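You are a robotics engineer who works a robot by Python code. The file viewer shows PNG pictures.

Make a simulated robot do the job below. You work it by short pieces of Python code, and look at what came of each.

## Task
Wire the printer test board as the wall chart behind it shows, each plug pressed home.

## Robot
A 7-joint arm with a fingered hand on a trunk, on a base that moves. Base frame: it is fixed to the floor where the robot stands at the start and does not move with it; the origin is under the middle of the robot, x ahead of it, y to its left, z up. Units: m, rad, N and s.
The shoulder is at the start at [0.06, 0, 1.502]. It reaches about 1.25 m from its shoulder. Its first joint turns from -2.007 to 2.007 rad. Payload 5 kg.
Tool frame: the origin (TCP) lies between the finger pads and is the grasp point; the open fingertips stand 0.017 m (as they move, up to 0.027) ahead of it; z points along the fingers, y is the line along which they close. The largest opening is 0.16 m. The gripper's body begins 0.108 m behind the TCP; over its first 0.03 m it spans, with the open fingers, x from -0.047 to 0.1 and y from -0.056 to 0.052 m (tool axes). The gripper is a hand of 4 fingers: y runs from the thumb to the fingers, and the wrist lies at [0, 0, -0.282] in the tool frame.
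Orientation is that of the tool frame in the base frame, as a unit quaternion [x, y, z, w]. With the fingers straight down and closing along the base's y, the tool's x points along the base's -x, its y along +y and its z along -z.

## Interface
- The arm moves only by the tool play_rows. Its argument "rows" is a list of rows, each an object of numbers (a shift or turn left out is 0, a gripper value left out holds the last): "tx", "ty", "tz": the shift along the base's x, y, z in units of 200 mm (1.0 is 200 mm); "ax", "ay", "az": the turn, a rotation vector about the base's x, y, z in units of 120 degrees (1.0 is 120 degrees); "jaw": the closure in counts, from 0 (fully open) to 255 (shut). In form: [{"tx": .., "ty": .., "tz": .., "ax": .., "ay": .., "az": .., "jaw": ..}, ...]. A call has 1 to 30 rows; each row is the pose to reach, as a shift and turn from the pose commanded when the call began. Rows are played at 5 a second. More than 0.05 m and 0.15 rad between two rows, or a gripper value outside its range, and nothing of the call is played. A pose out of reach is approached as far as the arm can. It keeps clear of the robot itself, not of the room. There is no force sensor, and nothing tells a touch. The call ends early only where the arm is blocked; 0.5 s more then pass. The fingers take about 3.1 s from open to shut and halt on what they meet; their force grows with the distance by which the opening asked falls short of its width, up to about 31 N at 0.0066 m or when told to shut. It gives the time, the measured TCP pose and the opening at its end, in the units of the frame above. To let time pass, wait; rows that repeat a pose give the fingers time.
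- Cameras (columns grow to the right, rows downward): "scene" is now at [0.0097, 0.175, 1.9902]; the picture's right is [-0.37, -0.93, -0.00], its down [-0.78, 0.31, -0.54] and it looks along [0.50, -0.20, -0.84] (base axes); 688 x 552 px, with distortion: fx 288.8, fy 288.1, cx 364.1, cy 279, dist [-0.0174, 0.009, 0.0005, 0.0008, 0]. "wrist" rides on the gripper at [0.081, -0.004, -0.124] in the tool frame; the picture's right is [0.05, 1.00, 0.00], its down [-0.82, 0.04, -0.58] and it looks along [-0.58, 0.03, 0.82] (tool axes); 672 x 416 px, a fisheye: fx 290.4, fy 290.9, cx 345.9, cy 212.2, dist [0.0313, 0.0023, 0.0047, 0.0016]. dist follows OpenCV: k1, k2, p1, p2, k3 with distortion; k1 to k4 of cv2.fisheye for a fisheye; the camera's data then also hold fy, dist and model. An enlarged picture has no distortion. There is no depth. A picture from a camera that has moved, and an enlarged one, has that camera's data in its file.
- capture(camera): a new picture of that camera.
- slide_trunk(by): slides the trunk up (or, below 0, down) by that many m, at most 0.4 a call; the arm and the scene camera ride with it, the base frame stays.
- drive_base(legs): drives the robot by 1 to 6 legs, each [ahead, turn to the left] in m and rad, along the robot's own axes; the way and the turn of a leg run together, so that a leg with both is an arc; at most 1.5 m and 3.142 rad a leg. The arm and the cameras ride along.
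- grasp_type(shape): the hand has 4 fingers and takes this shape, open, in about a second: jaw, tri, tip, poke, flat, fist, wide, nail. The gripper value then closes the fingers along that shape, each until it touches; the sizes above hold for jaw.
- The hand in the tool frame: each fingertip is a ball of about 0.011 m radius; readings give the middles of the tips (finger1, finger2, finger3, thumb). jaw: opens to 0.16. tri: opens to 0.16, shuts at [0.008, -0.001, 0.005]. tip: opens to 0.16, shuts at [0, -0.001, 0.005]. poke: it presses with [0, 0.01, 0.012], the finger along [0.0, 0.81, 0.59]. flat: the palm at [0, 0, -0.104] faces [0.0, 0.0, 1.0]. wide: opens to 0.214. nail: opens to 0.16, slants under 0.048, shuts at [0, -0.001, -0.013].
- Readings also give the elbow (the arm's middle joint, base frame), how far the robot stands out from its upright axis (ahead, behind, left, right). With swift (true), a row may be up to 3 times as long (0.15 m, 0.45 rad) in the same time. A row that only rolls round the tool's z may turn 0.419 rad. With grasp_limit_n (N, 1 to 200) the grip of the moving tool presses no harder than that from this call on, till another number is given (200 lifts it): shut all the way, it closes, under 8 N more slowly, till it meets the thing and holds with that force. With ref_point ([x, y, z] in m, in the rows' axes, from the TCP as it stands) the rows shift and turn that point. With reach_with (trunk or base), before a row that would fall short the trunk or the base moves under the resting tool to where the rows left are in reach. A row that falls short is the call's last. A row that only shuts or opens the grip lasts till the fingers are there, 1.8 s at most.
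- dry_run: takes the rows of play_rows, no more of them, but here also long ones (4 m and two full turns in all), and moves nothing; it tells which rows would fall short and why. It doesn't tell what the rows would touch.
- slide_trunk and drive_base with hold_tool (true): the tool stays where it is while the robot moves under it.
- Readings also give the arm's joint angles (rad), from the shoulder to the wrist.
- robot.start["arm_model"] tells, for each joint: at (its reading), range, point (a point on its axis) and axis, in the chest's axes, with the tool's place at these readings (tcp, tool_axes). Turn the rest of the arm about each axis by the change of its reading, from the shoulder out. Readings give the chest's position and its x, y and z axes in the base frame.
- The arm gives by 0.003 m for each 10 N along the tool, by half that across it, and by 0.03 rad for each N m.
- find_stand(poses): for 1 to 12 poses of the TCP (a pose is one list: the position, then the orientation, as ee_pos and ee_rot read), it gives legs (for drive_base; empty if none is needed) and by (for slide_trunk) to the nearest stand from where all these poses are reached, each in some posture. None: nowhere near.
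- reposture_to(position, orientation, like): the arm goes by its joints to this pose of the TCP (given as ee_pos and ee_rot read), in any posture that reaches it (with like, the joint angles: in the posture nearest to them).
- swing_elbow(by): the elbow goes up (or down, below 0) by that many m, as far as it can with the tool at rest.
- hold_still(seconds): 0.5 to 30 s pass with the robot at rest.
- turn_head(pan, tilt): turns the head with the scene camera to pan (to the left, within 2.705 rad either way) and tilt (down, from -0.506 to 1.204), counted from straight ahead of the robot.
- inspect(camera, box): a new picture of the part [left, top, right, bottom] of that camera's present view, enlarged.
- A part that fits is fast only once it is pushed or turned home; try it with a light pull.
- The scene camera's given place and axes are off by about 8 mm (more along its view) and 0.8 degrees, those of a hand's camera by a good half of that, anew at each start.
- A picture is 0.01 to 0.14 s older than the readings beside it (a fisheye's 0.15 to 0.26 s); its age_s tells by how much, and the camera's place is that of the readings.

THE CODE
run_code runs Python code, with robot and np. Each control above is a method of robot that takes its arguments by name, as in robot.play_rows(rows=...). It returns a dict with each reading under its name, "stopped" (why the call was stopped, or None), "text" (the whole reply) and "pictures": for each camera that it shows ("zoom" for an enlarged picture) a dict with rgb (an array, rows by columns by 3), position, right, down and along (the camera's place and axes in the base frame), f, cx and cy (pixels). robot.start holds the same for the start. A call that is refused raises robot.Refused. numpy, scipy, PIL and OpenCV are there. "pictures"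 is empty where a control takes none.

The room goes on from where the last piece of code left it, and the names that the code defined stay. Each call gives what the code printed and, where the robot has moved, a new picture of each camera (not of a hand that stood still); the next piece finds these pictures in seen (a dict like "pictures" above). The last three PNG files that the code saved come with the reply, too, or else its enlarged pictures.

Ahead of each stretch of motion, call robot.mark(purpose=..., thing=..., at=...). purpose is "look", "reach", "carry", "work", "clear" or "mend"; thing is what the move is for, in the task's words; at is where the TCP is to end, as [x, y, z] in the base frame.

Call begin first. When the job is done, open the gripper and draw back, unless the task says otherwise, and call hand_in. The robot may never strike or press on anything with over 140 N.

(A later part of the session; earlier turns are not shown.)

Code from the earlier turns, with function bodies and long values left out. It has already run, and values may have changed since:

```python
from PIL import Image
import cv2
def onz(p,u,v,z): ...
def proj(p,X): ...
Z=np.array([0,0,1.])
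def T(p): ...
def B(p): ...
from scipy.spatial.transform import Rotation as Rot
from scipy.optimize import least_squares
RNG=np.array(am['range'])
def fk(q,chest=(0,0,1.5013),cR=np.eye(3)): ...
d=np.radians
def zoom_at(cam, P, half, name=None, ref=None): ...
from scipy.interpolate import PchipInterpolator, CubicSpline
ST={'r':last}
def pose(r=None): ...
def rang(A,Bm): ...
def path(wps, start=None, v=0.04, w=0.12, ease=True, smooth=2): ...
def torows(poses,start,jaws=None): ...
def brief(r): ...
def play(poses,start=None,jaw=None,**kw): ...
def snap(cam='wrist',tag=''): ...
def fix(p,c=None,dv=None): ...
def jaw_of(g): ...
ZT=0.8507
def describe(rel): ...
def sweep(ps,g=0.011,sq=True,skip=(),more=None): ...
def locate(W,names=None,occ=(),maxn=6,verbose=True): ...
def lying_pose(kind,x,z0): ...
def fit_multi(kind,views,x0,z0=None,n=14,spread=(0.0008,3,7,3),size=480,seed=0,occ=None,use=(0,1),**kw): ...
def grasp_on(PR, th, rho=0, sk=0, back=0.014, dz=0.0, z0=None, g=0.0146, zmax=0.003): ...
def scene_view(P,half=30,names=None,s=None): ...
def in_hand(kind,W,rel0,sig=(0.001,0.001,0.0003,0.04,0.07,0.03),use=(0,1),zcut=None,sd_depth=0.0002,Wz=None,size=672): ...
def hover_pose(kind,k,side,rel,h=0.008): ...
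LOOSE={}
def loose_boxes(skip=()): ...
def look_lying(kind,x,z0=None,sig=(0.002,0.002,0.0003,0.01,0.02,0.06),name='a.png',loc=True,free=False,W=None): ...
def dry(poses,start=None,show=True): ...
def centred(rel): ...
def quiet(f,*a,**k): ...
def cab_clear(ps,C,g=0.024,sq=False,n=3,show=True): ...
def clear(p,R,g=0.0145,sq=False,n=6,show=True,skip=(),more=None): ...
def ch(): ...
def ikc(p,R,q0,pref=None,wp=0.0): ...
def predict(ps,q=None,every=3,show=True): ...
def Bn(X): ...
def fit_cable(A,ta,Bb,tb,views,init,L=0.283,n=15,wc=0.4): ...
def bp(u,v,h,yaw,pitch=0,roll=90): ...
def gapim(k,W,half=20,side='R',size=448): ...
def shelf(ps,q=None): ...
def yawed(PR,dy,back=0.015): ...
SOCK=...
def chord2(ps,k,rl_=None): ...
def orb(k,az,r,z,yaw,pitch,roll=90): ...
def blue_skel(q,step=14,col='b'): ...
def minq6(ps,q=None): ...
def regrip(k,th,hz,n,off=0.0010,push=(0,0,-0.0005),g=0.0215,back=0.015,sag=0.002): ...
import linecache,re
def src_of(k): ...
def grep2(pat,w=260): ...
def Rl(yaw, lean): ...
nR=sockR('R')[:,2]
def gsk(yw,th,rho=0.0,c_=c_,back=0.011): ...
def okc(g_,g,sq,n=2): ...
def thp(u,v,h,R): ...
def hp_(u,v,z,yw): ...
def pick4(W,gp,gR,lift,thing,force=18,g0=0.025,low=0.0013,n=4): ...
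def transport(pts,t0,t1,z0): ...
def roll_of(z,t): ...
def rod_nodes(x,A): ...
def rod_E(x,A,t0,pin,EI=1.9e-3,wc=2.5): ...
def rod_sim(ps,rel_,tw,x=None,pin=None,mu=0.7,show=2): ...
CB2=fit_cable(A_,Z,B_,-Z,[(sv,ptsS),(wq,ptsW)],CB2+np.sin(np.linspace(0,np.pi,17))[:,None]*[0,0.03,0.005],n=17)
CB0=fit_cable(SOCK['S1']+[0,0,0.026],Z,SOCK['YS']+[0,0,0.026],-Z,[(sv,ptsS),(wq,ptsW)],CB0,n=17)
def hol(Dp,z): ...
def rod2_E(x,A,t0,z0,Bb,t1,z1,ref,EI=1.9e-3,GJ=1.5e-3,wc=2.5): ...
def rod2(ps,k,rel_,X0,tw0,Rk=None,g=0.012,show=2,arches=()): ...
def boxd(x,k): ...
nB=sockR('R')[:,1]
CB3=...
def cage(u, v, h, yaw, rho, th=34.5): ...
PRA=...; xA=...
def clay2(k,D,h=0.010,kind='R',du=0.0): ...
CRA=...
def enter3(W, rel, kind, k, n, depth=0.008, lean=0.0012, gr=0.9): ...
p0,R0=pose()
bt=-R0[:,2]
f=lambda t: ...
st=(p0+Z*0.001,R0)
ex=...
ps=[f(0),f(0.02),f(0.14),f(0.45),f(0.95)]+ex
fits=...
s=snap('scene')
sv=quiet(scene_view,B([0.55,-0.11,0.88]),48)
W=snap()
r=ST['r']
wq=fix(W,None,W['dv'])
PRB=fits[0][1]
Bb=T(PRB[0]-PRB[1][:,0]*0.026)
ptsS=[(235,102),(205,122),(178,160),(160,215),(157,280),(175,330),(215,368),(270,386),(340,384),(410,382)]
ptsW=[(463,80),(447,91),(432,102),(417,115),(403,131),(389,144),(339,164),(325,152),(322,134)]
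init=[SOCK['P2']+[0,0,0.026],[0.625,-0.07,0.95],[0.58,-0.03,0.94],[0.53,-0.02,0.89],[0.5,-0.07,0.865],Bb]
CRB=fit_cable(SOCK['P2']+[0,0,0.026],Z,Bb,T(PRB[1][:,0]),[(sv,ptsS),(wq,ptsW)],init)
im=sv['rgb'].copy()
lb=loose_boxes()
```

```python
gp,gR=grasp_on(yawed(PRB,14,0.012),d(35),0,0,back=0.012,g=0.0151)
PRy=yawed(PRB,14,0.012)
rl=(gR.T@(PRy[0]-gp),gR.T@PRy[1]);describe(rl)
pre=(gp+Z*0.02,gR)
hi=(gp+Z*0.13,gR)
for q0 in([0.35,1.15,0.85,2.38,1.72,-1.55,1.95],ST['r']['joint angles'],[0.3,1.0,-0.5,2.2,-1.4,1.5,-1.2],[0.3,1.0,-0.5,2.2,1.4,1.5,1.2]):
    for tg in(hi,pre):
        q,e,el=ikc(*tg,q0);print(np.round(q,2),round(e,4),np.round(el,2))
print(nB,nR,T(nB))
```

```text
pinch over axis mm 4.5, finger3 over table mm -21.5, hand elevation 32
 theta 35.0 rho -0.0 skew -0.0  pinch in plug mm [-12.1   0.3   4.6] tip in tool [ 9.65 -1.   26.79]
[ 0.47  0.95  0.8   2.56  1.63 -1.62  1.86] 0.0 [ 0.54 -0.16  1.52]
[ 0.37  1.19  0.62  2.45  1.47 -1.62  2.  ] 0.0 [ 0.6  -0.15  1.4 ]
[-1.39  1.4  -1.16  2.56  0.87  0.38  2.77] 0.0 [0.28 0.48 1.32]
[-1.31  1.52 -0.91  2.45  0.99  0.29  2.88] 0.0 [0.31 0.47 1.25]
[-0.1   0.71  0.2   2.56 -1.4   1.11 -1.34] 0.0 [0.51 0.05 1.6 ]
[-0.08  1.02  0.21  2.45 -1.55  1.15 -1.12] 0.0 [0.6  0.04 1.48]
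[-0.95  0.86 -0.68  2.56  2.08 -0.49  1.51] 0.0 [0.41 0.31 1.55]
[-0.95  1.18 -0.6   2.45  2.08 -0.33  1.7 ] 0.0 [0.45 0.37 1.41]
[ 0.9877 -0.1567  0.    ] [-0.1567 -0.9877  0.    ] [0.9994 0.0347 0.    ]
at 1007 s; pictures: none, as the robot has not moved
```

```python
c_,cR_=ch();qs=np.array(ST['r']['joint angles'])
for dz in(0.06,0.09,0.12):
    hi=(gp+Z*dz,gR)
    qt,e,el=ikc(*hi,[0.35,1.15,0.75,2.38,1.6,-1.55,1.95]);print(dz,np.round(qt,2),e,np.round(el,2))
    for t in np.linspace(0,1,11):
        p,R,pts=fk(qs+(qt-qs)*t,c_,cR_)
        print('  ',round(t,1),np.round(T(p),3),'wrist',np.round(T(pts[5]),2),'el',np.round(T(pts[3]),2),clear(p,R,0.025,False,show=False,more=lb)[0],min(min(cab_clear([(p,R)],C_,0.025,show=False))[0] for C_ in(CRA,CRB,CB0,CB3)))
```

```text
0.06 [ 0.39  1.1   0.66  2.5   1.52 -1.6   1.96] 4.653067097937009e-07 [ 0.59 -0.15  1.45]
   0.0 [ 0.615 -0.158  1.023] wrist [ 0.62 -0.31  1.26] el [ 0.45 -0.11  1.64] (107.1, 'thtip', 'bootP2') 97.3
   0.1 [ 0.638 -0.147  0.962] wrist [ 0.63 -0.26  1.22] el [ 0.47 -0.11  1.63] (54.5, 'f2tip', 'bootP2') 52.7
   0.2 [ 0.65 -0.14  0.91] wrist [ 0.62 -0.22  1.18] el [ 0.48 -0.12  1.61] (22.8, 'f2tip', 'pcb') 33.9
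   0.3 [ 0.65  -0.134  0.869] wrist [ 0.62 -0.17  1.15] el [ 0.5  -0.12  1.59] (-16.9, 'f2tip', 'board') 16.4
   0.4 [ 0.64  -0.132  0.838] wrist [ 0.61 -0.13  1.12] el [ 0.52 -0.13  1.57] (-42.8, 'thtip', 'board') 6.9
   0.5 [ 0.619 -0.131  0.819] wrist [ 0.59 -0.08  1.1 ] el [ 0.53 -0.13  1.55] (-51.2, 'f2tip', 'table') -4.3
   0.6 [ 0.592 -0.132  0.814] wrist [ 0.57 -0.04  1.08] el [ 0.54 -0.13  1.53] (-57.5, 'f3tip', 'table') -13.1
   0.7 [ 0.561 -0.134  0.822] wrist [ 0.55 -0.    1.07] el [ 0.56 -0.14  1.51] (-47.4, 'f2tip', 'table') -14.5
   0.8 [ 0.53  -0.136  0.845] wrist [0.53 0.04 1.07] el [ 0.57 -0.14  1.49] (-24.2, 'f2tip', 'table') -9.4
   0.9 [ 0.503 -0.137  0.88 ] wrist [0.5  0.07 1.07] el [ 0.58 -0.14  1.47] (12.2, 'f2tip', 'table') 9.2
   1.0 [ 0.484 -0.136  0.926] wrist [0.48 0.1  1.08] el [ 0.59 -0.15  1.45] (59.6, 'f2tip', 'table') 49.4
0.09 [ 0.41  1.03  0.71  2.53  1.57 -1.6   1.92] 5.77556050408565e-07 [ 0.57 -0.15  1.48]
   0.0 [ 0.615 -0.158  1.023] wrist [ 0.62 -0.31  1.26] el [ 0.45 -0.11  1.64] (107.1, 'thtip', 'bootP2') 97.3
   0.1 [ 0.639 -0.145  0.965] wrist [ 0.63 -0.26  1.22] el [ 0.46 -0.11  1.63] (54.7, 'f2tip', 'bootP2') 52.0
   0.2 [ 0.653 -0.136  0.917] wrist [ 0.62 -0.22  1.19] el [ 0.48 -0.12  1.61] (23.6, 'f2tip', 'plugP2') 29.1
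   0.3 [ 0.654 -0.129  0.879] wrist [ 0.62 -0.17  1.15] el [ 0.49 -0.12  1.6 ] (-9.5, 'f2tip', 'pcb') 23.9
   0.4 [ 0.644 -0.126  0.851] wrist [ 0.61 -0.13  1.13] el [ 0.51 -0.13  1.58] (-35.4, 'f2tip', 'board') 1.1
   0.5 [ 0.624 -0.125  0.835] wrist [ 0.59 -0.08  1.11] el [ 0.52 -0.13  1.57] (-43.2, 'thtip', 'board') -1.8
   0.6 [ 0.597 -0.126  0.833] wrist [ 0.57 -0.04  1.1 ] el [ 0.53 -0.13  1.55] (-41.8, 'f3tip', 'table') -12.9
   0.7 [ 0.565 -0.128  0.844] wrist [0.55 0.   1.09] el [ 0.54 -0.14  1.53] (-30.5, 'f3tip', 'table') -4.1
   0.8 [ 0.533 -0.132  0.869] wrist [0.53 0.04 1.09] el [ 0.55 -0.14  1.52] (-5.2, 'f3dip', 'table') -0.5
   0.9 [ 0.505 -0.134  0.907] wrist [0.5  0.07 1.1 ] el [ 0.56 -0.15  1.5 ] (35.7, 'f3dip', 'table') 31.7
   1.0 [ 0.484 -0.136  0.956] wrist [0.48 0.1  1.11] el [ 0.57 -0.15  1.48] (86.6, 'f3dip', 'table') 65.2
0.12 [ 0.44  0.96  0.76  2.55  1.61 -1.6   1.88] 9.483812584159196e-07 [ 0.55 -0.15  1.52]
   0.0 [ 0.615 -0.158  1.023] wrist [ 0.62 -0.31  1.26] el [ 0.45 -0.11  1.64] (107.1, 'thtip', 'bootP2') 97.3
   0.1 [ 0.641 -0.144  0.969] wrist [ 0.62 -0.26  1.22] el [ 0.46 -0.11  1.63] (55.3, 'f2tip', 'bootP2') 51.6
   0.2 [ 0.656 -0.132  0.924] wrist [ 0.62 -0.22  1.19] el [ 0.47 -0.12  1.62] (21.5, 'f2tip', 'plugP2') 25.1
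   0.3 [ 0.659 -0.125  0.889] wrist [ 0.62 -0.17  1.16] el [ 0.49 -0.12  1.61] (-1.8, 'f2tip', 'pcb') 17.2
   0.4 [ 0.65  -0.12   0.865] wrist [ 0.61 -0.12  1.14] el [ 0.5  -0.13  1.59] (-21.8, 'f2tip', 'board') 4.6
   0.5 [ 0.631 -0.119  0.852] wrist [ 0.59 -0.08  1.13] el [ 0.51 -0.13  1.58] (-34.7, 'f2tip', 'board') -7.0
   0.6 [ 0.603 -0.12   0.852] wrist [ 0.57 -0.03  1.12] el [ 0.52 -0.13  1.57] (-26.7, 'thtip', 'board') -2.7
   0.7 [ 0.57  -0.123  0.866] wrist [0.55 0.01 1.12] el [ 0.53 -0.14  1.55] (-14.4, 'f3tip', 'table') -2.8
   0.8 [ 0.537 -0.128  0.894] wrist [0.53 0.04 1.12] el [ 0.53 -0.14  1.54] (11.8, 'f3tip', 'table') 18.9
   0.9 [ 0.507 -0.132  0.934] wrist [0.5  0.08 1.12] el [ 0.54 -0.15  1.53] (58.8, 'f3dip', 'table') 50.1
   1.0 [ 0.484 -0.136  0.986] wrist [0.48 0.1  1.14] el [ 0.55 -0.15  1.52] (112.2, 'thpip', 'bootP2') 83.3
at 1007 s; pictures: none, as the robot has not moved
```

```python
qt,e,el=ikc(*pre,[0.35,1.15,0.75,2.38,1.6,-1.55,1.95]);print(np.round(qt,2))
p0,R0=pose()
def plan_j(qs,qt,Pw,n=24):
    ts=np.linspace(0,1,len(Pw));pos=PchipInterpolator(ts,np.array(Pw));out=[];Q=[];q=qs.copy()
    for t in np.linspace(0,1,n+1)[1:]:
        qi=qs+(qt-qs)*t;tg=pos(t)
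        def f(x):
            qq=np.r_[x,qi[4:]];p,R,_=fk(qq,c_,cR_);return np.r_[(p-tg)*100,0.5*(x[2]-qi[2])]
        x=least_squares(f,q[:4]).x;q=np.r_[x,qi[4:]];p,R,_=fk(q,c_,cR_);out.append((p,R));Q.append(q)
    return out,np.array(Q)
Pw=[p0,B([0.585,-0.165,1.015]),B([0.545,-0.16,1.0]),B([0.505,-0.148,0.96]),pre[0]]
ps,Q=plan_j(qs,qt,Pw)
al=[(p0,R0)]+ps
for i,(p,R) in enumerate(ps): print(i,np.round(T(p),3),np.round(Q[i],2),'step %.3f %.3f'%(np.linalg.norm(p-al[i][0]),rang(R,al[i][1])),np.round(T(R[:,2]),2),clear(p,R,0.025,False,show=False,more=lb)[0],min(min(cab_clear([(p,R)],C_,0.025,show=False))[0] for C_ in(CRA,CRB,CB0,CB3)))
predict(ps,every=2)
print(robot.dry_run(rows=torows(ps,(p0,R0)))['text'])
```

```text
[ 0.36  1.19  0.6   2.45  1.47 -1.6   2.  ]
0 [ 0.611 -0.159  1.02 ] [ 0.35  0.56 -0.28  2.14  0.77  0.9   1.93] step 0.005 0.085 [ 0.04  0.48 -0.88] (107.0, 'thtip', 'bootP2') 97.6
1 [ 0.606 -0.161  1.019] [ 0.38  0.51 -0.24  2.2   0.8   0.8   1.93] step 0.005 0.087 [ 0.1   0.43 -0.9 ] (108.7, 'thtip', 'bootP2') 99.6
2 [ 0.601 -0.162  1.019] [ 0.4   0.47 -0.2   2.26  0.83  0.69  1.93] step 0.005 0.084 [ 0.15  0.37 -0.92] (110.1, 'thtip', 'bootP2') 101.5
3 [ 0.596 -0.163  1.017] [ 0.42  0.44 -0.16  2.32  0.86  0.58  1.94] step 0.005 0.082 [ 0.18  0.3  -0.94] (111.3, 'thtip', 'bootP2') 103.2
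4 [ 0.591 -0.164  1.016] [ 0.43  0.4  -0.13  2.37  0.89  0.47  1.94] step 0.006 0.080 [ 0.21  0.23 -0.95] (112.5, 'thtip', 'bootP2') 104.9
5 [ 0.585 -0.165  1.015] [ 0.44  0.38 -0.09  2.41  0.92  0.36  1.94] step 0.006 0.078 [ 0.23  0.15 -0.96] (113.8, 'thtip', 'bootP2') 106.7
6 [ 0.579 -0.166  1.014] [ 0.44  0.36 -0.05  2.45  0.95  0.25  1.95] step 0.006 0.076 [ 0.25  0.08 -0.97] (114.7, 'thtip', 'bootP2') 108.1
7 [ 0.573 -0.165  1.012] [ 0.44  0.34 -0.01  2.49  0.98  0.14  1.95] step 0.007 0.075 [ 0.25  0.01 -0.97] (115.1, 'thtip', 'bootP2') 108.9
8 [ 0.566 -0.164  1.009] [0.43 0.33 0.03 2.53 1.02 0.03 1.95] step 0.007 0.074 [ 0.25 -0.07 -0.96] (115.0, 'thtip', 'bootP2') 109.2
9 [ 0.559 -0.163  1.007] [ 0.42  0.33  0.07  2.56  1.05 -0.08  1.96] step 0.008 0.074 [ 0.25 -0.14 -0.96] (114.5, 'f3tip', 'RA') 109.3
10 [ 0.552 -0.161  1.003] [ 0.4   0.34  0.1   2.59  1.08 -0.19  1.96] step 0.008 0.074 [ 0.25 -0.21 -0.95] (110.3, 'f3tip', 'RA') 109.4
11 [ 0.545 -0.16   1.   ] [ 0.38  0.36  0.14  2.61  1.11 -0.29  1.96] step 0.008 0.074 [ 0.24 -0.28 -0.93] (107.2, 'f3tip', 'RA') 109.5
12 [ 0.538 -0.159  0.996] [ 0.36  0.38  0.18  2.63  1.14 -0.4   1.97] step 0.008 0.074 [ 0.23 -0.34 -0.91] (102.8, 'f3tip', 'table') 109.5
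13 [ 0.531 -0.157  0.99 ] [ 0.34  0.42  0.22  2.64  1.17 -0.51  1.97] step 0.009 0.074 [ 0.22 -0.41 -0.89] (96.7, 'f3tip', 'table') 108.5
14 [ 0.523 -0.155  0.984] [ 0.32  0.46  0.26  2.65  1.2  -0.62  1.97] step 0.010 0.074 [ 0.2  -0.47 -0.86] (91.1, 'f3tip', 'table') 105.4
15 [ 0.517 -0.152  0.976] [ 0.3   0.52  0.3   2.66  1.23 -0.73  1.97] step 0.010 0.074 [ 0.19 -0.52 -0.83] (86.3, 'f3tip', 'table') 98.6
16 [ 0.51  -0.15   0.968] [ 0.29  0.58  0.34  2.66  1.26 -0.84  1.98] step 0.010 0.073 [ 0.18 -0.57 -0.8 ] (82.1, 'f3tip', 'table') 91.4
17 [ 0.505 -0.148  0.96 ] [ 0.28  0.65  0.37  2.65  1.29 -0.95  1.98] step 0.010 0.071 [ 0.17 -0.62 -0.76] (78.3, 'f3tip', 'table') 83.8
18 [ 0.501 -0.146  0.951] [ 0.27  0.73  0.41  2.64  1.32 -1.06  1.98] step 0.011 0.067 [ 0.15 -0.67 -0.73] (74.3, 'f3dip', 'table') 75.5
19 [ 0.496 -0.144  0.94 ] [ 0.27  0.81  0.45  2.62  1.35 -1.17  1.99] step 0.012 0.064 [ 0.14 -0.71 -0.69] (67.1, 'f3dip', 'table') 66.3
20 [ 0.492 -0.142  0.928] [ 0.28  0.9   0.49  2.59  1.38 -1.28  1.99] step 0.013 0.061 [ 0.12 -0.75 -0.65] (59.5, 'f2tip', 'table') 56.3
21 [ 0.489 -0.14   0.915] [ 0.3   0.99  0.53  2.55  1.41 -1.38  1.99] step 0.014 0.060 [ 0.09 -0.78 -0.62] (47.2, 'f2tip', 'table') 45.9
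22 [ 0.486 -0.138  0.901] [ 0.33  1.09  0.57  2.51  1.44 -1.49  2.  ] step 0.015 0.061 [ 0.06 -0.82 -0.58] (33.8, 'f2tip', 'table') 35.1
23 [ 0.484 -0.136  0.886] [ 0.36  1.19  0.6   2.45  1.47 -1.6   2.  ] step 0.015 0.067 [ 0.02 -0.84 -0.53] (19.6, 'f2tip', 'table') 21.5
0 [ 0.32  0.56 -0.32  2.14  0.79  0.92  1.91] [ 0.43 -0.1   1.65] 
2 [ 0.3   0.48 -0.32  2.26  0.89  0.73  1.88] [ 0.4  -0.09  1.68] 
4 [ 0.27  0.42 -0.31  2.37  0.99  0.53  1.85] [ 0.38 -0.07  1.69] 
6 [ 0.24  0.37 -0.27  2.45  1.11  0.32  1.81] [ 0.36 -0.06  1.7 ] 
8 [ 0.33  0.33 -0.08  2.53  1.31  0.07  1.67] [ 0.34 -0.07  1.71] 
10 [ 0.44  0.35  0.15  2.57  1.27 -0.19  1.76] [ 0.34 -0.08  1.71] ERR 0.005
12 [ 0.42  0.4   0.25  2.57  1.39 -0.4   1.71] [ 0.37 -0.08  1.7 ] ERR 0.015
14 [ 0.36  0.49  0.32  2.57  1.42 -0.63  1.75] [ 0.41 -0.08  1.68] ERR 0.022
16 [ 0.28  0.6   0.34  2.57  1.43 -0.83  1.82] [ 0.46 -0.07  1.64] ERR 0.023
18 [ 0.17  0.72  0.32  2.57  1.43 -0.99  1.9 ] [ 0.51 -0.05  1.6 ] ERR 0.018
20 [ 0.08  0.84  0.29  2.57  1.43 -1.1   2.  ] [ 0.55 -0.02  1.55] ERR 0.006
22 [ 0.01  0.97  0.27  2.51  1.5  -1.18  2.03] [0.59 0.01 1.5 ] 
23 [-0.01  1.03  0.27  2.45  1.57 -1.21  2.02] [0.6  0.02 1.47] 
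  elbow max v 0.02 max u 0.60  min q6 -1.21  q7 1.67..2.03  q5 0.79..1.57
would fall short: row 11, 12, 13, 14, 15, 16, 17, 18, 19, 20, 21, 22, 23, 24 (row 11: joint 4 at its end (1 is at the shoulder); short by 0.006 m and 0.035 rad; another posture of the arm reaches the last pose; with reach_with the robot looks for a place from which the rows are in reach)
fingertips at the last pose, as now bent (base frame): [[0.326, -0.203, 0.913], [0.427, -0.226, 0.881], [0.337, -0.172, 0.863], [0.475, -0.234, 0.886]]
at 1007 s; pictures: scene, wrist
```

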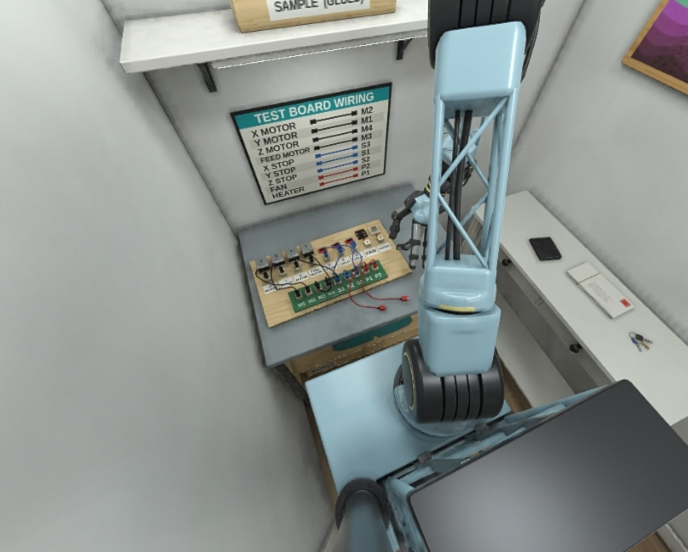

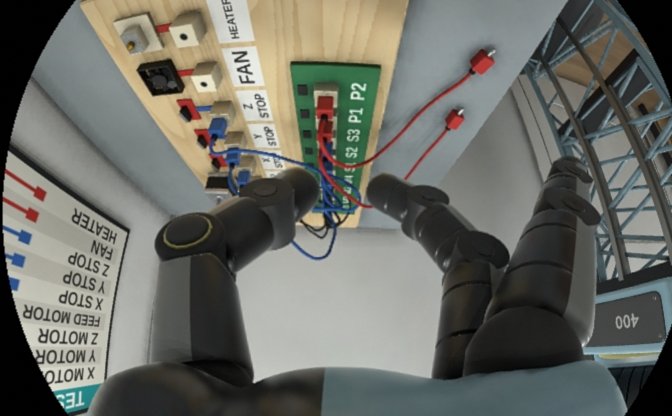

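```python
Pw=[p0,B([0.595,-0.185,0.985]),B([0.565,-0.19,0.945]),B([0.52,-0.165,0.915]),pre[0]]
ps,Q=plan_j(qs,qt,Pw,n=18)
al=[(p0,R0)]+ps
for i,(p,R) in enumerate(ps): print(i,np.round(T(p),3),np.round(Q[i],2),'step %.3f %.3f'%(np.linalg.norm(p-al[i][0]),rang(R,al[i][1])),np.round(T(R[:,2]),2),clear(p,R,0.025,False,show=False,more=lb)[0],min(min(cab_clear([(p,R)],C_,0.025,show=False))[0] for C_ in(CRA,CRB,CB0,CB3)))
predict(ps,every=2)
print(robot.dry_run(rows=torows(ps,(p0,R0)))['text'])
```

```text
0 [ 0.611 -0.166  1.013] [ 0.37  0.56 -0.27  2.15  0.78  0.87  1.93] step 0.012 0.117 [ 0.06  0.46 -0.88] (105.5, 'thtip', 'bootP2') 97.6
1 [ 0.608 -0.174  1.005] [ 0.41  0.52 -0.22  2.21  0.82  0.72  1.93] step 0.012 0.115 [ 0.13  0.39 -0.91] (106.4, 'thtip', 'bootP2') 100.3
2 [ 0.603 -0.18   0.997] [ 0.44  0.5  -0.16  2.27  0.86  0.58  1.94] step 0.011 0.108 [ 0.17  0.3  -0.94] (106.8, 'f2tip', 'bootP2') 102.3
3 [ 0.598 -0.184  0.989] [ 0.46  0.48 -0.11  2.33  0.9   0.43  1.94] step 0.010 0.102 [ 0.2   0.21 -0.96] (102.5, 'f2tip', 'board') 103.1
4 [ 0.592 -0.186  0.981] [ 0.47  0.46 -0.06  2.38  0.94  0.29  1.95] step 0.010 0.097 [ 0.21  0.11 -0.97] (93.5, 'f2tip', 'board') 102.2
5 [ 0.586 -0.187  0.972] [ 0.47  0.46 -0.01  2.42  0.98  0.14  1.95] step 0.011 0.095 [ 0.21  0.02 -0.98] (84.3, 'f2tip', 'board') 93.7
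6 [ 0.579 -0.188  0.962] [ 0.46  0.48  0.04  2.45  1.03 -0.    1.95] step 0.011 0.094 [ 0.2  -0.07 -0.98] (75.7, 'f2tip', 'board') 81.1
7 [ 0.572 -0.189  0.953] [ 0.46  0.5   0.09  2.48  1.07 -0.15  1.96] step 0.011 0.094 [ 0.19 -0.17 -0.97] (68.4, 'f2tip', 'board') 70.1
8 [ 0.565 -0.19   0.945] [ 0.45  0.53  0.14  2.5   1.11 -0.29  1.96] step 0.011 0.094 [ 0.17 -0.26 -0.95] (62.1, 'f3tip', 'table') 61.8
9 [ 0.556 -0.189  0.938] [ 0.43  0.56  0.19  2.52  1.15 -0.44  1.97] step 0.011 0.094 [ 0.15 -0.34 -0.93] (51.6, 'f3tip', 'table') 58.0
10 [ 0.546 -0.183  0.931] [ 0.41  0.61  0.25  2.54  1.19 -0.58  1.97] step 0.013 0.095 [ 0.13 -0.43 -0.89] (42.6, 'f3tip', 'table') 59.4
11 [ 0.535 -0.176  0.925] [ 0.38  0.67  0.3   2.55  1.23 -0.73  1.97] step 0.015 0.097 [ 0.11 -0.5  -0.86] (35.7, 'f3tip', 'table') 61.0
12 [ 0.525 -0.168  0.918] [ 0.36  0.73  0.35  2.55  1.27 -0.88  1.98] step 0.014 0.097 [ 0.1  -0.57 -0.81] (33.4, 'f3tip', 'table') 52.8
13 [ 0.516 -0.162  0.912] [ 0.34  0.81  0.4   2.55  1.31 -1.02  1.98] step 0.013 0.093 [ 0.09 -0.64 -0.76] (33.4, 'f3dip', 'table') 44.7
14 [ 0.507 -0.156  0.905] [ 0.34  0.9   0.45  2.54  1.35 -1.17  1.99] step 0.012 0.090 [ 0.08 -0.7  -0.71] (31.5, 'f3dip', 'table') 38.4
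15 [ 0.499 -0.149  0.899] [ 0.33  0.99  0.5   2.52  1.39 -1.31  1.99] step 0.012 0.086 [ 0.06 -0.75 -0.65] (30.5, 'f2tip', 'table') 32.3
16 [ 0.491 -0.143  0.892] [ 0.34  1.08  0.55  2.49  1.43 -1.46  2.  ] step 0.012 0.083 [ 0.04 -0.8  -0.59] (25.0, 'f2tip', 'table') 28.0
17 [ 0.484 -0.136  0.886] [ 0.36  1.19  0.6   2.45  1.47 -1.6   2.  ] step 0.012 0.081 [ 0.02 -0.84 -0.53] (19.6, 'f2tip', 'table') 21.5
0 [ 0.32  0.57 -0.32  2.15  0.81  0.89  1.9 ] [ 0.43 -0.11  1.65] 
2 [ 0.3   0.51 -0.32  2.27  0.95  0.63  1.86] [ 0.41 -0.1   1.67] 
4 [ 0.28  0.48 -0.27  2.38  1.11  0.37  1.8 ] [ 0.4  -0.08  1.68] 
6 [ 0.22  0.49 -0.23  2.45  1.6   0.12  1.41] [ 0.41 -0.07  1.68] 
8 [-0.33  0.66 -0.71  2.5   2.14  0.23  1.06] [0.47 0.08 1.63] 
10 [-0.63  0.86 -0.88  2.54  2.36  0.26  1.03] [0.49 0.21 1.56] 
12 [-0.84  1.04 -0.91  2.55  2.48  0.21  1.06] [0.47 0.31 1.48] 
14 [-0.99  1.18 -0.87  2.54  2.56  0.09  1.12] [0.44 0.38 1.42] 
16 [-1.08  1.27 -0.78  2.49  2.61 -0.08  1.17] [0.41 0.41 1.37] 
17 [-1.1   1.29 -0.73  2.45  2.63 -0.19  1.18] [0.4  0.42 1.36] 
  elbow max v 0.42 max u 0.49  min q6 -0.19  q7 1.03..1.90  q5 0.81..2.63
every row is in reach
fingertips at the last pose, as now bent (base frame): [[0.326, -0.203, 0.913], [0.427, -0.226, 0.881], [0.337, -0.172, 0.863], [0.475, -0.234, 0.886]]
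at 1007 s; pictures: scene, wrist
```

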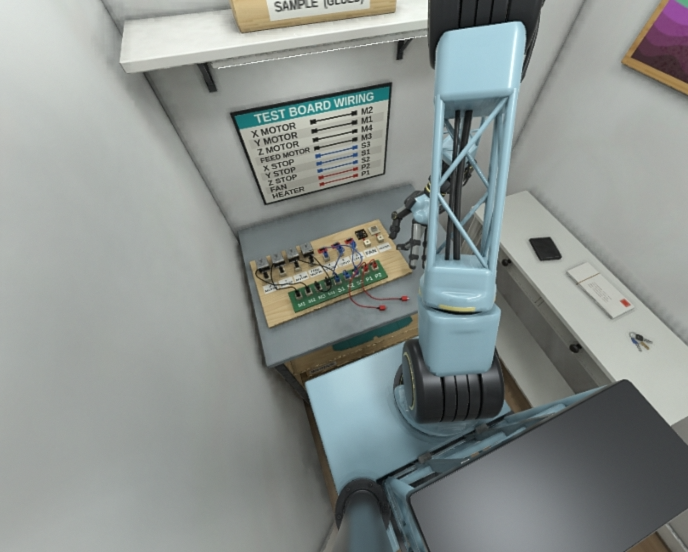

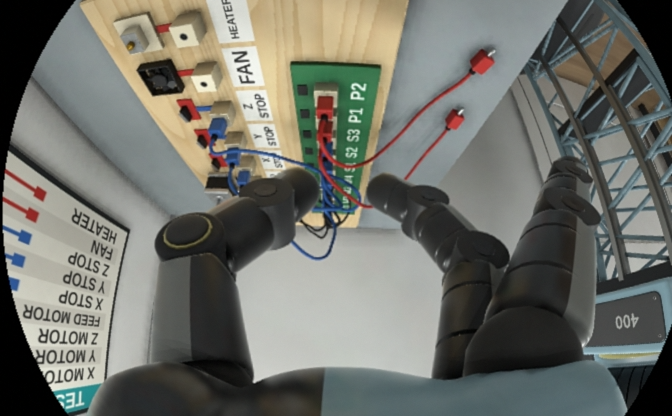

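```python
for k_ in(9,10,11,12,13):
  for up in(0,0.02):
    qq,e,_=ikc(ps[k_][0]+Z*up,ps[k_][1],Q[k_]);o=[]
    for t in np.linspace(0,1,13):
        p,R,pts=fk(qs+(qq-qs)*t,c_,cR_)
        o.append((clear(p,R,0.025,False,show=False,more=lb)[0],round(p[2],3),min(min(cab_clear([(p,R)],C_,0.025,show=False))[0] for C_ in(CRA,CRB,CB0,CB3))))
    print(k_,up,np.round(qq,2),round(e,4),'end z',round(ps[k_][0][2]+up,3),'min z',min(a[1] for a in o),min(a[0] for a in o),min(a[2] for a in o))
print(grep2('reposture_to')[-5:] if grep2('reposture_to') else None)
```

```text
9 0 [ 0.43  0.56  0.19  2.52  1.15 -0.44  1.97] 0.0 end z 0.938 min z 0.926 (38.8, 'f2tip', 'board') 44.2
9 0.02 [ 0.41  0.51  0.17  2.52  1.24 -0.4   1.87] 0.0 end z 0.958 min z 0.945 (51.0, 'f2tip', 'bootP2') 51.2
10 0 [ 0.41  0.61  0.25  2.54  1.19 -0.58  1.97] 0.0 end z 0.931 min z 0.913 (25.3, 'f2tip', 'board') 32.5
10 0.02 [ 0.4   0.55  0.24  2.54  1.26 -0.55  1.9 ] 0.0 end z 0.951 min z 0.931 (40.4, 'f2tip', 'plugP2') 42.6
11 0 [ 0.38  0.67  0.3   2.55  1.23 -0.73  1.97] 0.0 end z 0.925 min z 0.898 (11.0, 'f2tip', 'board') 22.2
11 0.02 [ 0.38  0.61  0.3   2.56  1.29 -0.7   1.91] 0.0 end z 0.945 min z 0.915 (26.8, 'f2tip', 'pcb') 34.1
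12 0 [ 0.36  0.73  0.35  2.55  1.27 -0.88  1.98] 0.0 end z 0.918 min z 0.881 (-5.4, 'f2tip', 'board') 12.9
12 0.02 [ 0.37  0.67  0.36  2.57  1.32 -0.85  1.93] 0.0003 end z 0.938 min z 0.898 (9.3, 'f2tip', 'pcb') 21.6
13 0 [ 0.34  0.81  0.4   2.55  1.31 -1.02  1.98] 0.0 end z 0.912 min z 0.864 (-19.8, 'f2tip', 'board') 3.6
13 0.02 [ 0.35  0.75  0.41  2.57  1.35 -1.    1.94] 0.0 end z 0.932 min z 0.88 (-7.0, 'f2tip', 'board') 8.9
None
at 1007 s; pictures: none, as the robot has not moved
```

```python
tg=(ps[9][0]+Z*0.015,ps[9][1]);qq,e,_=ikc(*tg,Q[9]);print(np.round(qq,2))
robot.mark(purpose='reach',thing='free plug of the red lead from P2',at=list(pre[0]))
try:
    r=robot.reposture_to(position=[float(x) for x in tg[0]],orientation=[float(x) for x in Rot.from_matrix(tg[1]).as_quat()],like=[float(x) for x in qq]);ST['r']=r;brief(r)
    print(r['joint angles'],r['chest position'],T(np.array(r['elbow'])))
    ps2=path([(B([0.525,-0.168,0.925]),ps[12][1]),pre],w=0.11)
    predict(ps2,every=2);sweep(ps2,0.025,False,more=lb);print(dry(ps2))
except robot.Refused as e: print('refused',e)
```

```text
[ 0.42  0.52  0.18  2.52  1.22 -0.41  1.9 ]
t 1011.0 stop None uvz [ 0.5574 -0.1888  0.9533] gap 0.0245 q [0.403, 0.517, 0.166, 2.525, 1.21, -0.408, 1.909] elbow [ 0.42 -0.1   1.67] chest z 1.2535
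[0.403, 0.517, 0.166, 2.525, 1.21, -0.408, 1.909] [0.0892, -0.0169, 1.2535] [ 0.4154 -0.1028  1.6689]
0 [ 0.37  0.54  0.17  2.53  1.21 -0.47  1.93] [ 0.43 -0.1   1.66] 
2 [ 0.23  0.65  0.18  2.56  1.26 -0.7   1.99] [ 0.48 -0.07  1.63] 
4 [ 0.09  0.79  0.18  2.54  1.38 -0.89  2.02] [ 0.53 -0.02  1.58] 
6 [-0.05  0.94  0.18  2.49  1.52 -1.05  2.03] [0.58 0.03 1.52] 
8 [-0.11  1.01  0.18  2.45  1.59 -1.12  2.02] [0.59 0.06 1.48] 
  elbow max v 0.06 max u 0.59  min q6 -1.12  q7 1.93..2.03  q5 1.21..1.59
  min clearance [((19.6, 'f2tip', 'table'), 8), ((21.8, 'f2tip', 'table'), 7), ((26.9, 'f2tip', 'table'), 6)]
True
at 1011 s; pictures: scene, wrist
```

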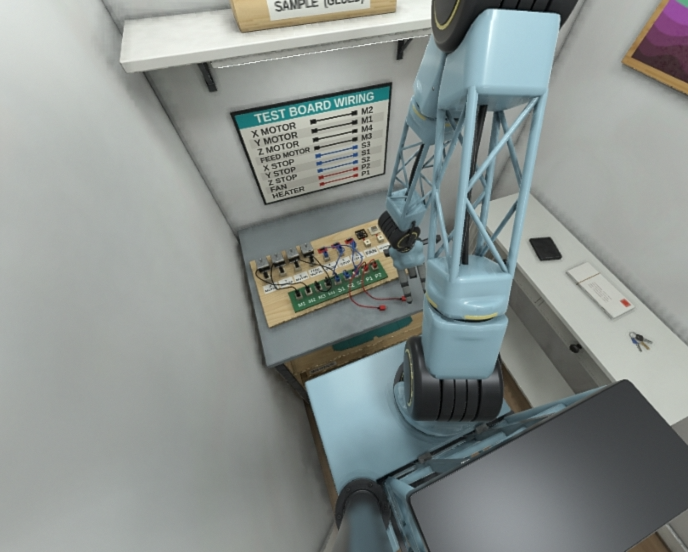

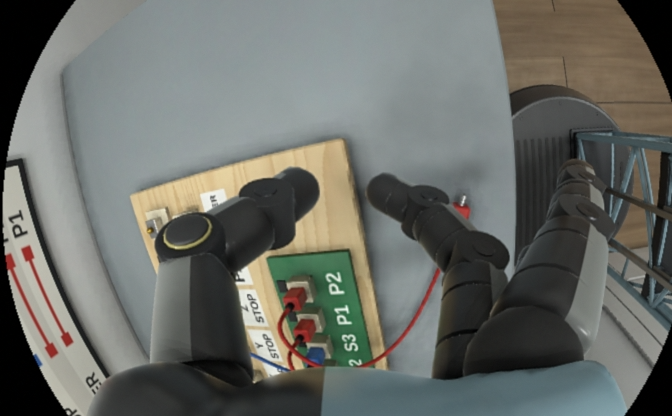

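```python
r=play(ps2,jaw=jaw_of(0.026))
W,xB,PRB2=look_lying('R',fits[0][0],loc=False,sig=(0.002,0.002,0.0003,0.03,0.03,0.06))
W,xB1,PRB3=look_lying('R',fits[1][0],loc=False,sig=(0.002,0.002,0.0003,0.03,0.03,0.06),name='b.png',W=W)
```

```text
t 1013.3 stop None uvz [ 0.4833 -0.1358  0.8846] gap 0.0245 q [-0.098, 1.011, 0.185, 2.452, 1.597, -1.127, 2.014] elbow [0.59 0.05 1.48] chest z 1.254
 err mm [-0.5 -0.2 -1. ] rot [ 0.0018  0.0007 -0.0036]
search 0.62 (next 0.60) [ -1.6   0.8  -0.1 -18.2  38.9 -30.3]
search 0.64 (next -) [-0.1  0.  -0.1  0.3  6.9 -2.6]
plug front [ 0.4815 -0.1499  0.8582] yaw,pitch,roll [-106.9    0.1    2.4] lift mm 0.1
search 0.61 (next 0.56) [ -2.1   1.1  -0.3 -68.7 -47.3 -46.1]
search 0.69 (next -) [-0.   0.   0.4  1.2  1.6 -3.9]
plug front [ 0.4817 -0.1498  0.8582] yaw,pitch,roll [-107.7   -0.1   90.1] lift mm -0.1
at 1013 s; pictures: scene, wrist, a.png, b.png
```

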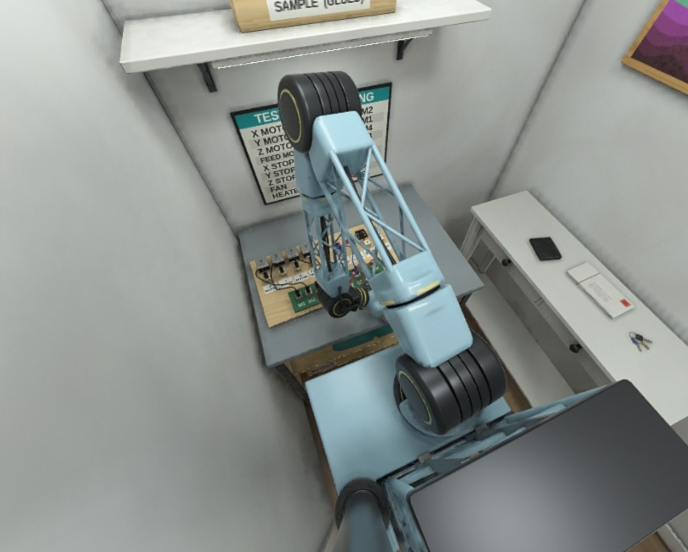

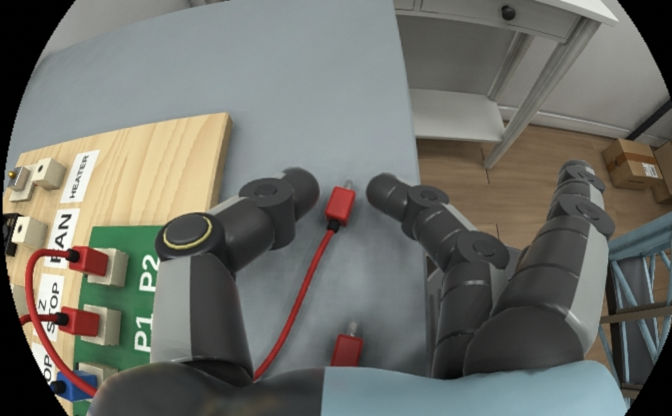

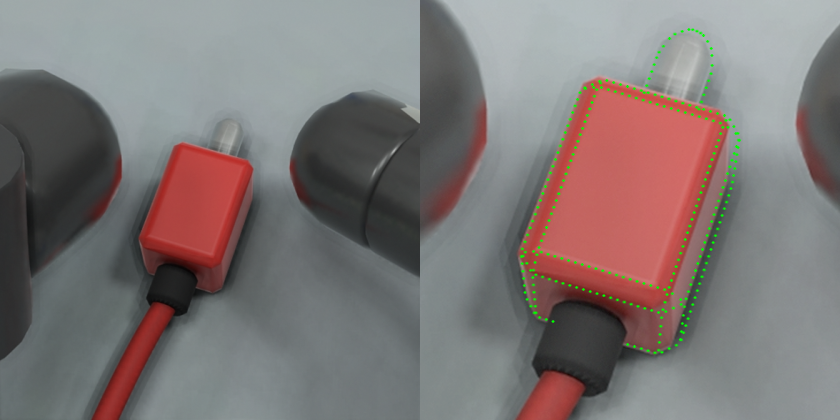

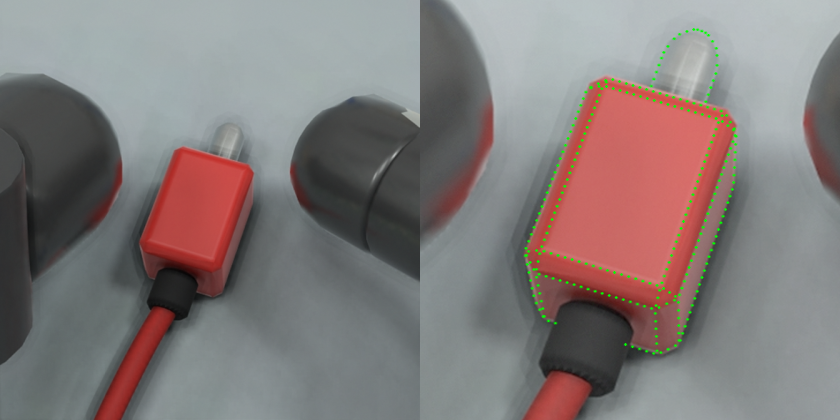

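```python
ks=[k for k in linecache.cache if k.startswith('<') or 'code' in k];print(len(ks),ks[-12:])
print(rod2.__code__.co_filename)
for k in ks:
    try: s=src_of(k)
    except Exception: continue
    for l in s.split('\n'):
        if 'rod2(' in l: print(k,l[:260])
```

```text
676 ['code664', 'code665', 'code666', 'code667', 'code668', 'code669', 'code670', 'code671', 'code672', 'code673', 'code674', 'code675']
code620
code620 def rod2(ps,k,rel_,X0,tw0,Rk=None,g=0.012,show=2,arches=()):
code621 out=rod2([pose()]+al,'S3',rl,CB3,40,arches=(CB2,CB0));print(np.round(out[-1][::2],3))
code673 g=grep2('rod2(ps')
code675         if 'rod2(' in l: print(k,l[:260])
at 1013 s; pictures: none, as the robot has not moved
```

```python
xB=xB1.copy();xB[4]=0;xB[5]=d(90);PRB=lying_pose('R',xB,ZT)
PV=yawed(PRB,15.5,0.012);gp,gR=grasp_on(PV,d(34.5),0,0,back=0.0118,g=0.0142);rl=(gR.T@(PV[0]-gp),gR.T@PV[1]);rel=rl
print(okc((gp-Z*0.002,gR),0.025,False,3),okc((gp-Z*0.002,gR),0.013,True,3));cab_clear([(gp,gR)],CRB,0.025);cab_clear([(gp,gR)],CRA,0.025)
print(np.degrees(np.arctan2(*(T(PV[0])-SOCK['P2'])[[1,0]])),np.linalg.norm((T(PV[0])-SOCK['P2'])[:2]))
lift=[(gp+Z*0.004,gR),(gp+Z*0.018+B([0,-0.004,0]),gR),bp(0.489,-0.162,0.048,-92,5)]
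hv=hover_pose('R','FAN','R',rl,0.012)
w1=[orb('P2',222,0.178,0.945,-92,19),orb('P2',245,0.2,0.98,-86,36),orb('P2',272,0.21,0.995,-68,46),orb('P2',298,0.208,1.005,-40,52),orb('P2',324,0.19,1.012,-14,62)]
w2=[orb('P2',343,0.15,0.992,-2,76),bp(0.751,-0.112,0.092,1,87),hv]
ps1=path(w1,lift[-1]);ps2=path(w2,ps1[-1],v=0.03);al=lift+ps1+ps2;print(len(ps1),len(ps2))
print(chord2(al,'P2'));predict(al,every=6);shelf(al);sweep(al[2:],0.014,True,more=loose_boxes())
for C_ in(CRA,CB0,CB2,CB3): cab_clear(al,C_,0.014,True,1)
out=rod2([(gp,gR)]+al,'P2',rl,CRB,0,arches=(CRA,CB3),show=3);print(np.round(out[-1][::2],3))
clear(*hover_pose('R','FAN','R',rl,-0.007),0.013,True,n=8,skip=('FAN',));
```

```text
pinch over axis mm 4.8, finger3 over table mm -12.8, hand elevation 35
[(8.7, 'f3pip', 'table'), (16.8, 'thpip', 'board'), (24.4, 'thpip', 'pcb')] [(10.0, 'f3pip', 'table'), (20.0, 'thpip', 'board'), (28.3, 'thpip', 'pcb')]
  cable [(np.float64(10.3), 0, 'thtip', [0.491, -0.124, 0.858])]
  cable [(np.float64(18.8), 0, 'body', [0.549, 0.036, 0.918])]
-158.07720018203227 0.15872916721763472
18 8
[0.164 0.159 0.152 0.151 0.157 0.168 0.18  0.191 0.199 0.206 0.211 0.211 0.21  0.211 0.214 0.217 0.218 0.216 0.212 0.21  0.209 0.203 0.189 0.176
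 0.162 0.138 0.124 0.12  0.12 ]
0 [-0.07  1.03  0.19  2.42  1.61 -1.09  1.94] [0.6  0.04 1.48] 
6 [ 0.39  0.48  0.13  2.51  1.56 -0.53  1.24] [ 0.4  -0.1   1.68] 
12 [ 1.02  0.63  0.67  2.07  2.3  -0.62 -0.31] [ 0.34 -0.26  1.64] 
18 [ 0.96  0.87  0.89  1.74  2.36 -1.01 -0.97] [ 0.41 -0.31  1.55] 
24 [ 0.73  1.04  0.89  1.55  2.4  -1.38 -1.18] [ 0.5  -0.27  1.48] 
28 [ 0.62  1.2   0.81  1.44  2.4  -1.5  -1.22] [ 0.56 -0.25  1.41] 
  elbow max v 0.04 max u 0.60  min q6 -1.50  q7 -1.22..1.94  q5 1.50..2.41
  shelf (with 5 cm for brackets) 0.037  left wall 0.213
  min clearance [((17.5, 'thd', 'bootZS'), 26), ((22.3, 'thd', 'bootZS'), 25), ((34.5, 'thtip', 'bootZS'), 24)]
  cable [(np.float64(19.9), 0, 'body', [0.552, 0.035, 0.92])]
  cable [(np.float64(58.4), 28, 'thpip', [0.74, 0.004, 0.937])]
  cable [(np.float64(17.3), 28, 'thdip', [0.747, -0.052, 0.927])]
  cable [(np.float64(62.6), 2, 'body', [0.614, -0.028, 0.967])]
0 [ 0.485 -0.15   0.858] twist 29 F/W 0.3 hand -5 body top [ 0.603 -0.064  0.955] over [None, None]
3 [ 0.489 -0.162  0.899] twist 44 F/W 0.4 hand -2 body top [ 0.587 -0.046  0.968] over [None, None]
6 [ 0.503 -0.218  0.95 ] twist 112 F/W 0.5 hand 20 f2dip top [ 0.548 -0.075  0.999] over [None, None]
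9 [ 0.563 -0.282  0.984] twist 184 F/W 0.4 hand 21 f2dip top [ 0.569 -0.161  1.033] over [None, None]
12 [ 0.652 -0.298  0.997] twist 221 F/W 0.4 hand 21 f2dip top [ 0.627 -0.214  1.046] over [None, None]
15 [ 0.715 -0.28   1.003] twist 238 F/W 0.4 hand 21 thd top [ 0.67  -0.207  1.053] over [None, None]
18 [ 0.763 -0.245  1.009] twist 251 F/W 0.4 hand 21 thdip top [ 0.715 -0.2    1.06 ] over [None, None]
21 [ 0.786 -0.203  1.012] twist 262 F/W 0.5 hand 21 thdip top [ 0.734 -0.169  1.067] over [None, None]
24 [ 0.778 -0.144  0.997] twist 264 F/W 0.4 hand 21 thdip top [ 0.727 -0.108  1.069] over [None, None]
27 [ 0.751 -0.112  0.936] twist 269 F/W 0.5 hand 21 f2dip top [ 0.71  -0.072  1.042] over [None, None]
29 [ 0.75  -0.111  0.909] twist 282 F/W 0.6 hand 20 f2dip top [ 0.702 -0.084  1.033] over [None, None]
[[ 0.632 -0.091  0.913]
 [ 0.634 -0.086  0.944]
 [ 0.641 -0.077  0.974]
 [ 0.653 -0.071  1.002]
 [ 0.675 -0.073  1.024]
 [ 0.702 -0.084  1.033]
 [ 0.727 -0.099  1.022]
 [ 0.743 -0.109  0.997]
 [ 0.749 -0.112  0.966]
 [ 0.75  -0.111  0.935]]
   [(8.1, 'f1tip', 'board'), (9.6, 'thdip', 'plugZS'), (9.8, 'thdip', 'bootZS'), (15.4, 'f1dip', 'heat2'), (16.3, 'f1tip', 'heat'), (17.4, 'thd', 'ZS'), (19.2, 'f2dip', 'HEAT'), (20.4, 'f1dip', 'nozzle')]
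at 1013 s; pictures: none, as the robot has not moved
```

```python
r=pick4(W,gp,gR,lift+[lift[-1]],'red lead, plug for FAN',low=0.002);ft=np.array(r['fingertips']);print(ft,ft[1,1]-ft[3,1])
W=snap();rel2,im=in_hand('R',W,centred(rl),sd_depth=0.002);Image.fromarray(im).save('a.png')
```

```text
t 1016.6 stop None uvz [ 0.4892 -0.1498  0.9095] gap 0.0082 q [0.005, 0.866, 0.197, 2.498, 1.58, -1.011, 1.85] elbow [0.56 0.01 1.54] chest z 1.254
 err mm [ 0.6 -3.1  1.7] rot [ 0.0021 -0.0029  0.001 ]
[[ 0.0299  0.0971  0.0032]
 [ 0.0006  0.0104  0.006 ]
 [-0.0303  0.0947  0.0045]
 [ 0.0003 -0.0183  0.0038]] 0.0287
search 0.66 (next 0.63) [ 0.5 -1.1  0.3  7.8 -9.2  1.8]
d [ -0.83  -0.08   1.47 -12.11  -0.26  23.38] depth 1.68 rms 0.54 n 111
 theta 35.9 rho 89.4 skew -0.5  pinch in plug mm [-13.1   6.5   0.9] tip in tool [ 9.06 -1.97 28.63]
at 1017 s; pictures: scene, wrist, a.png
```

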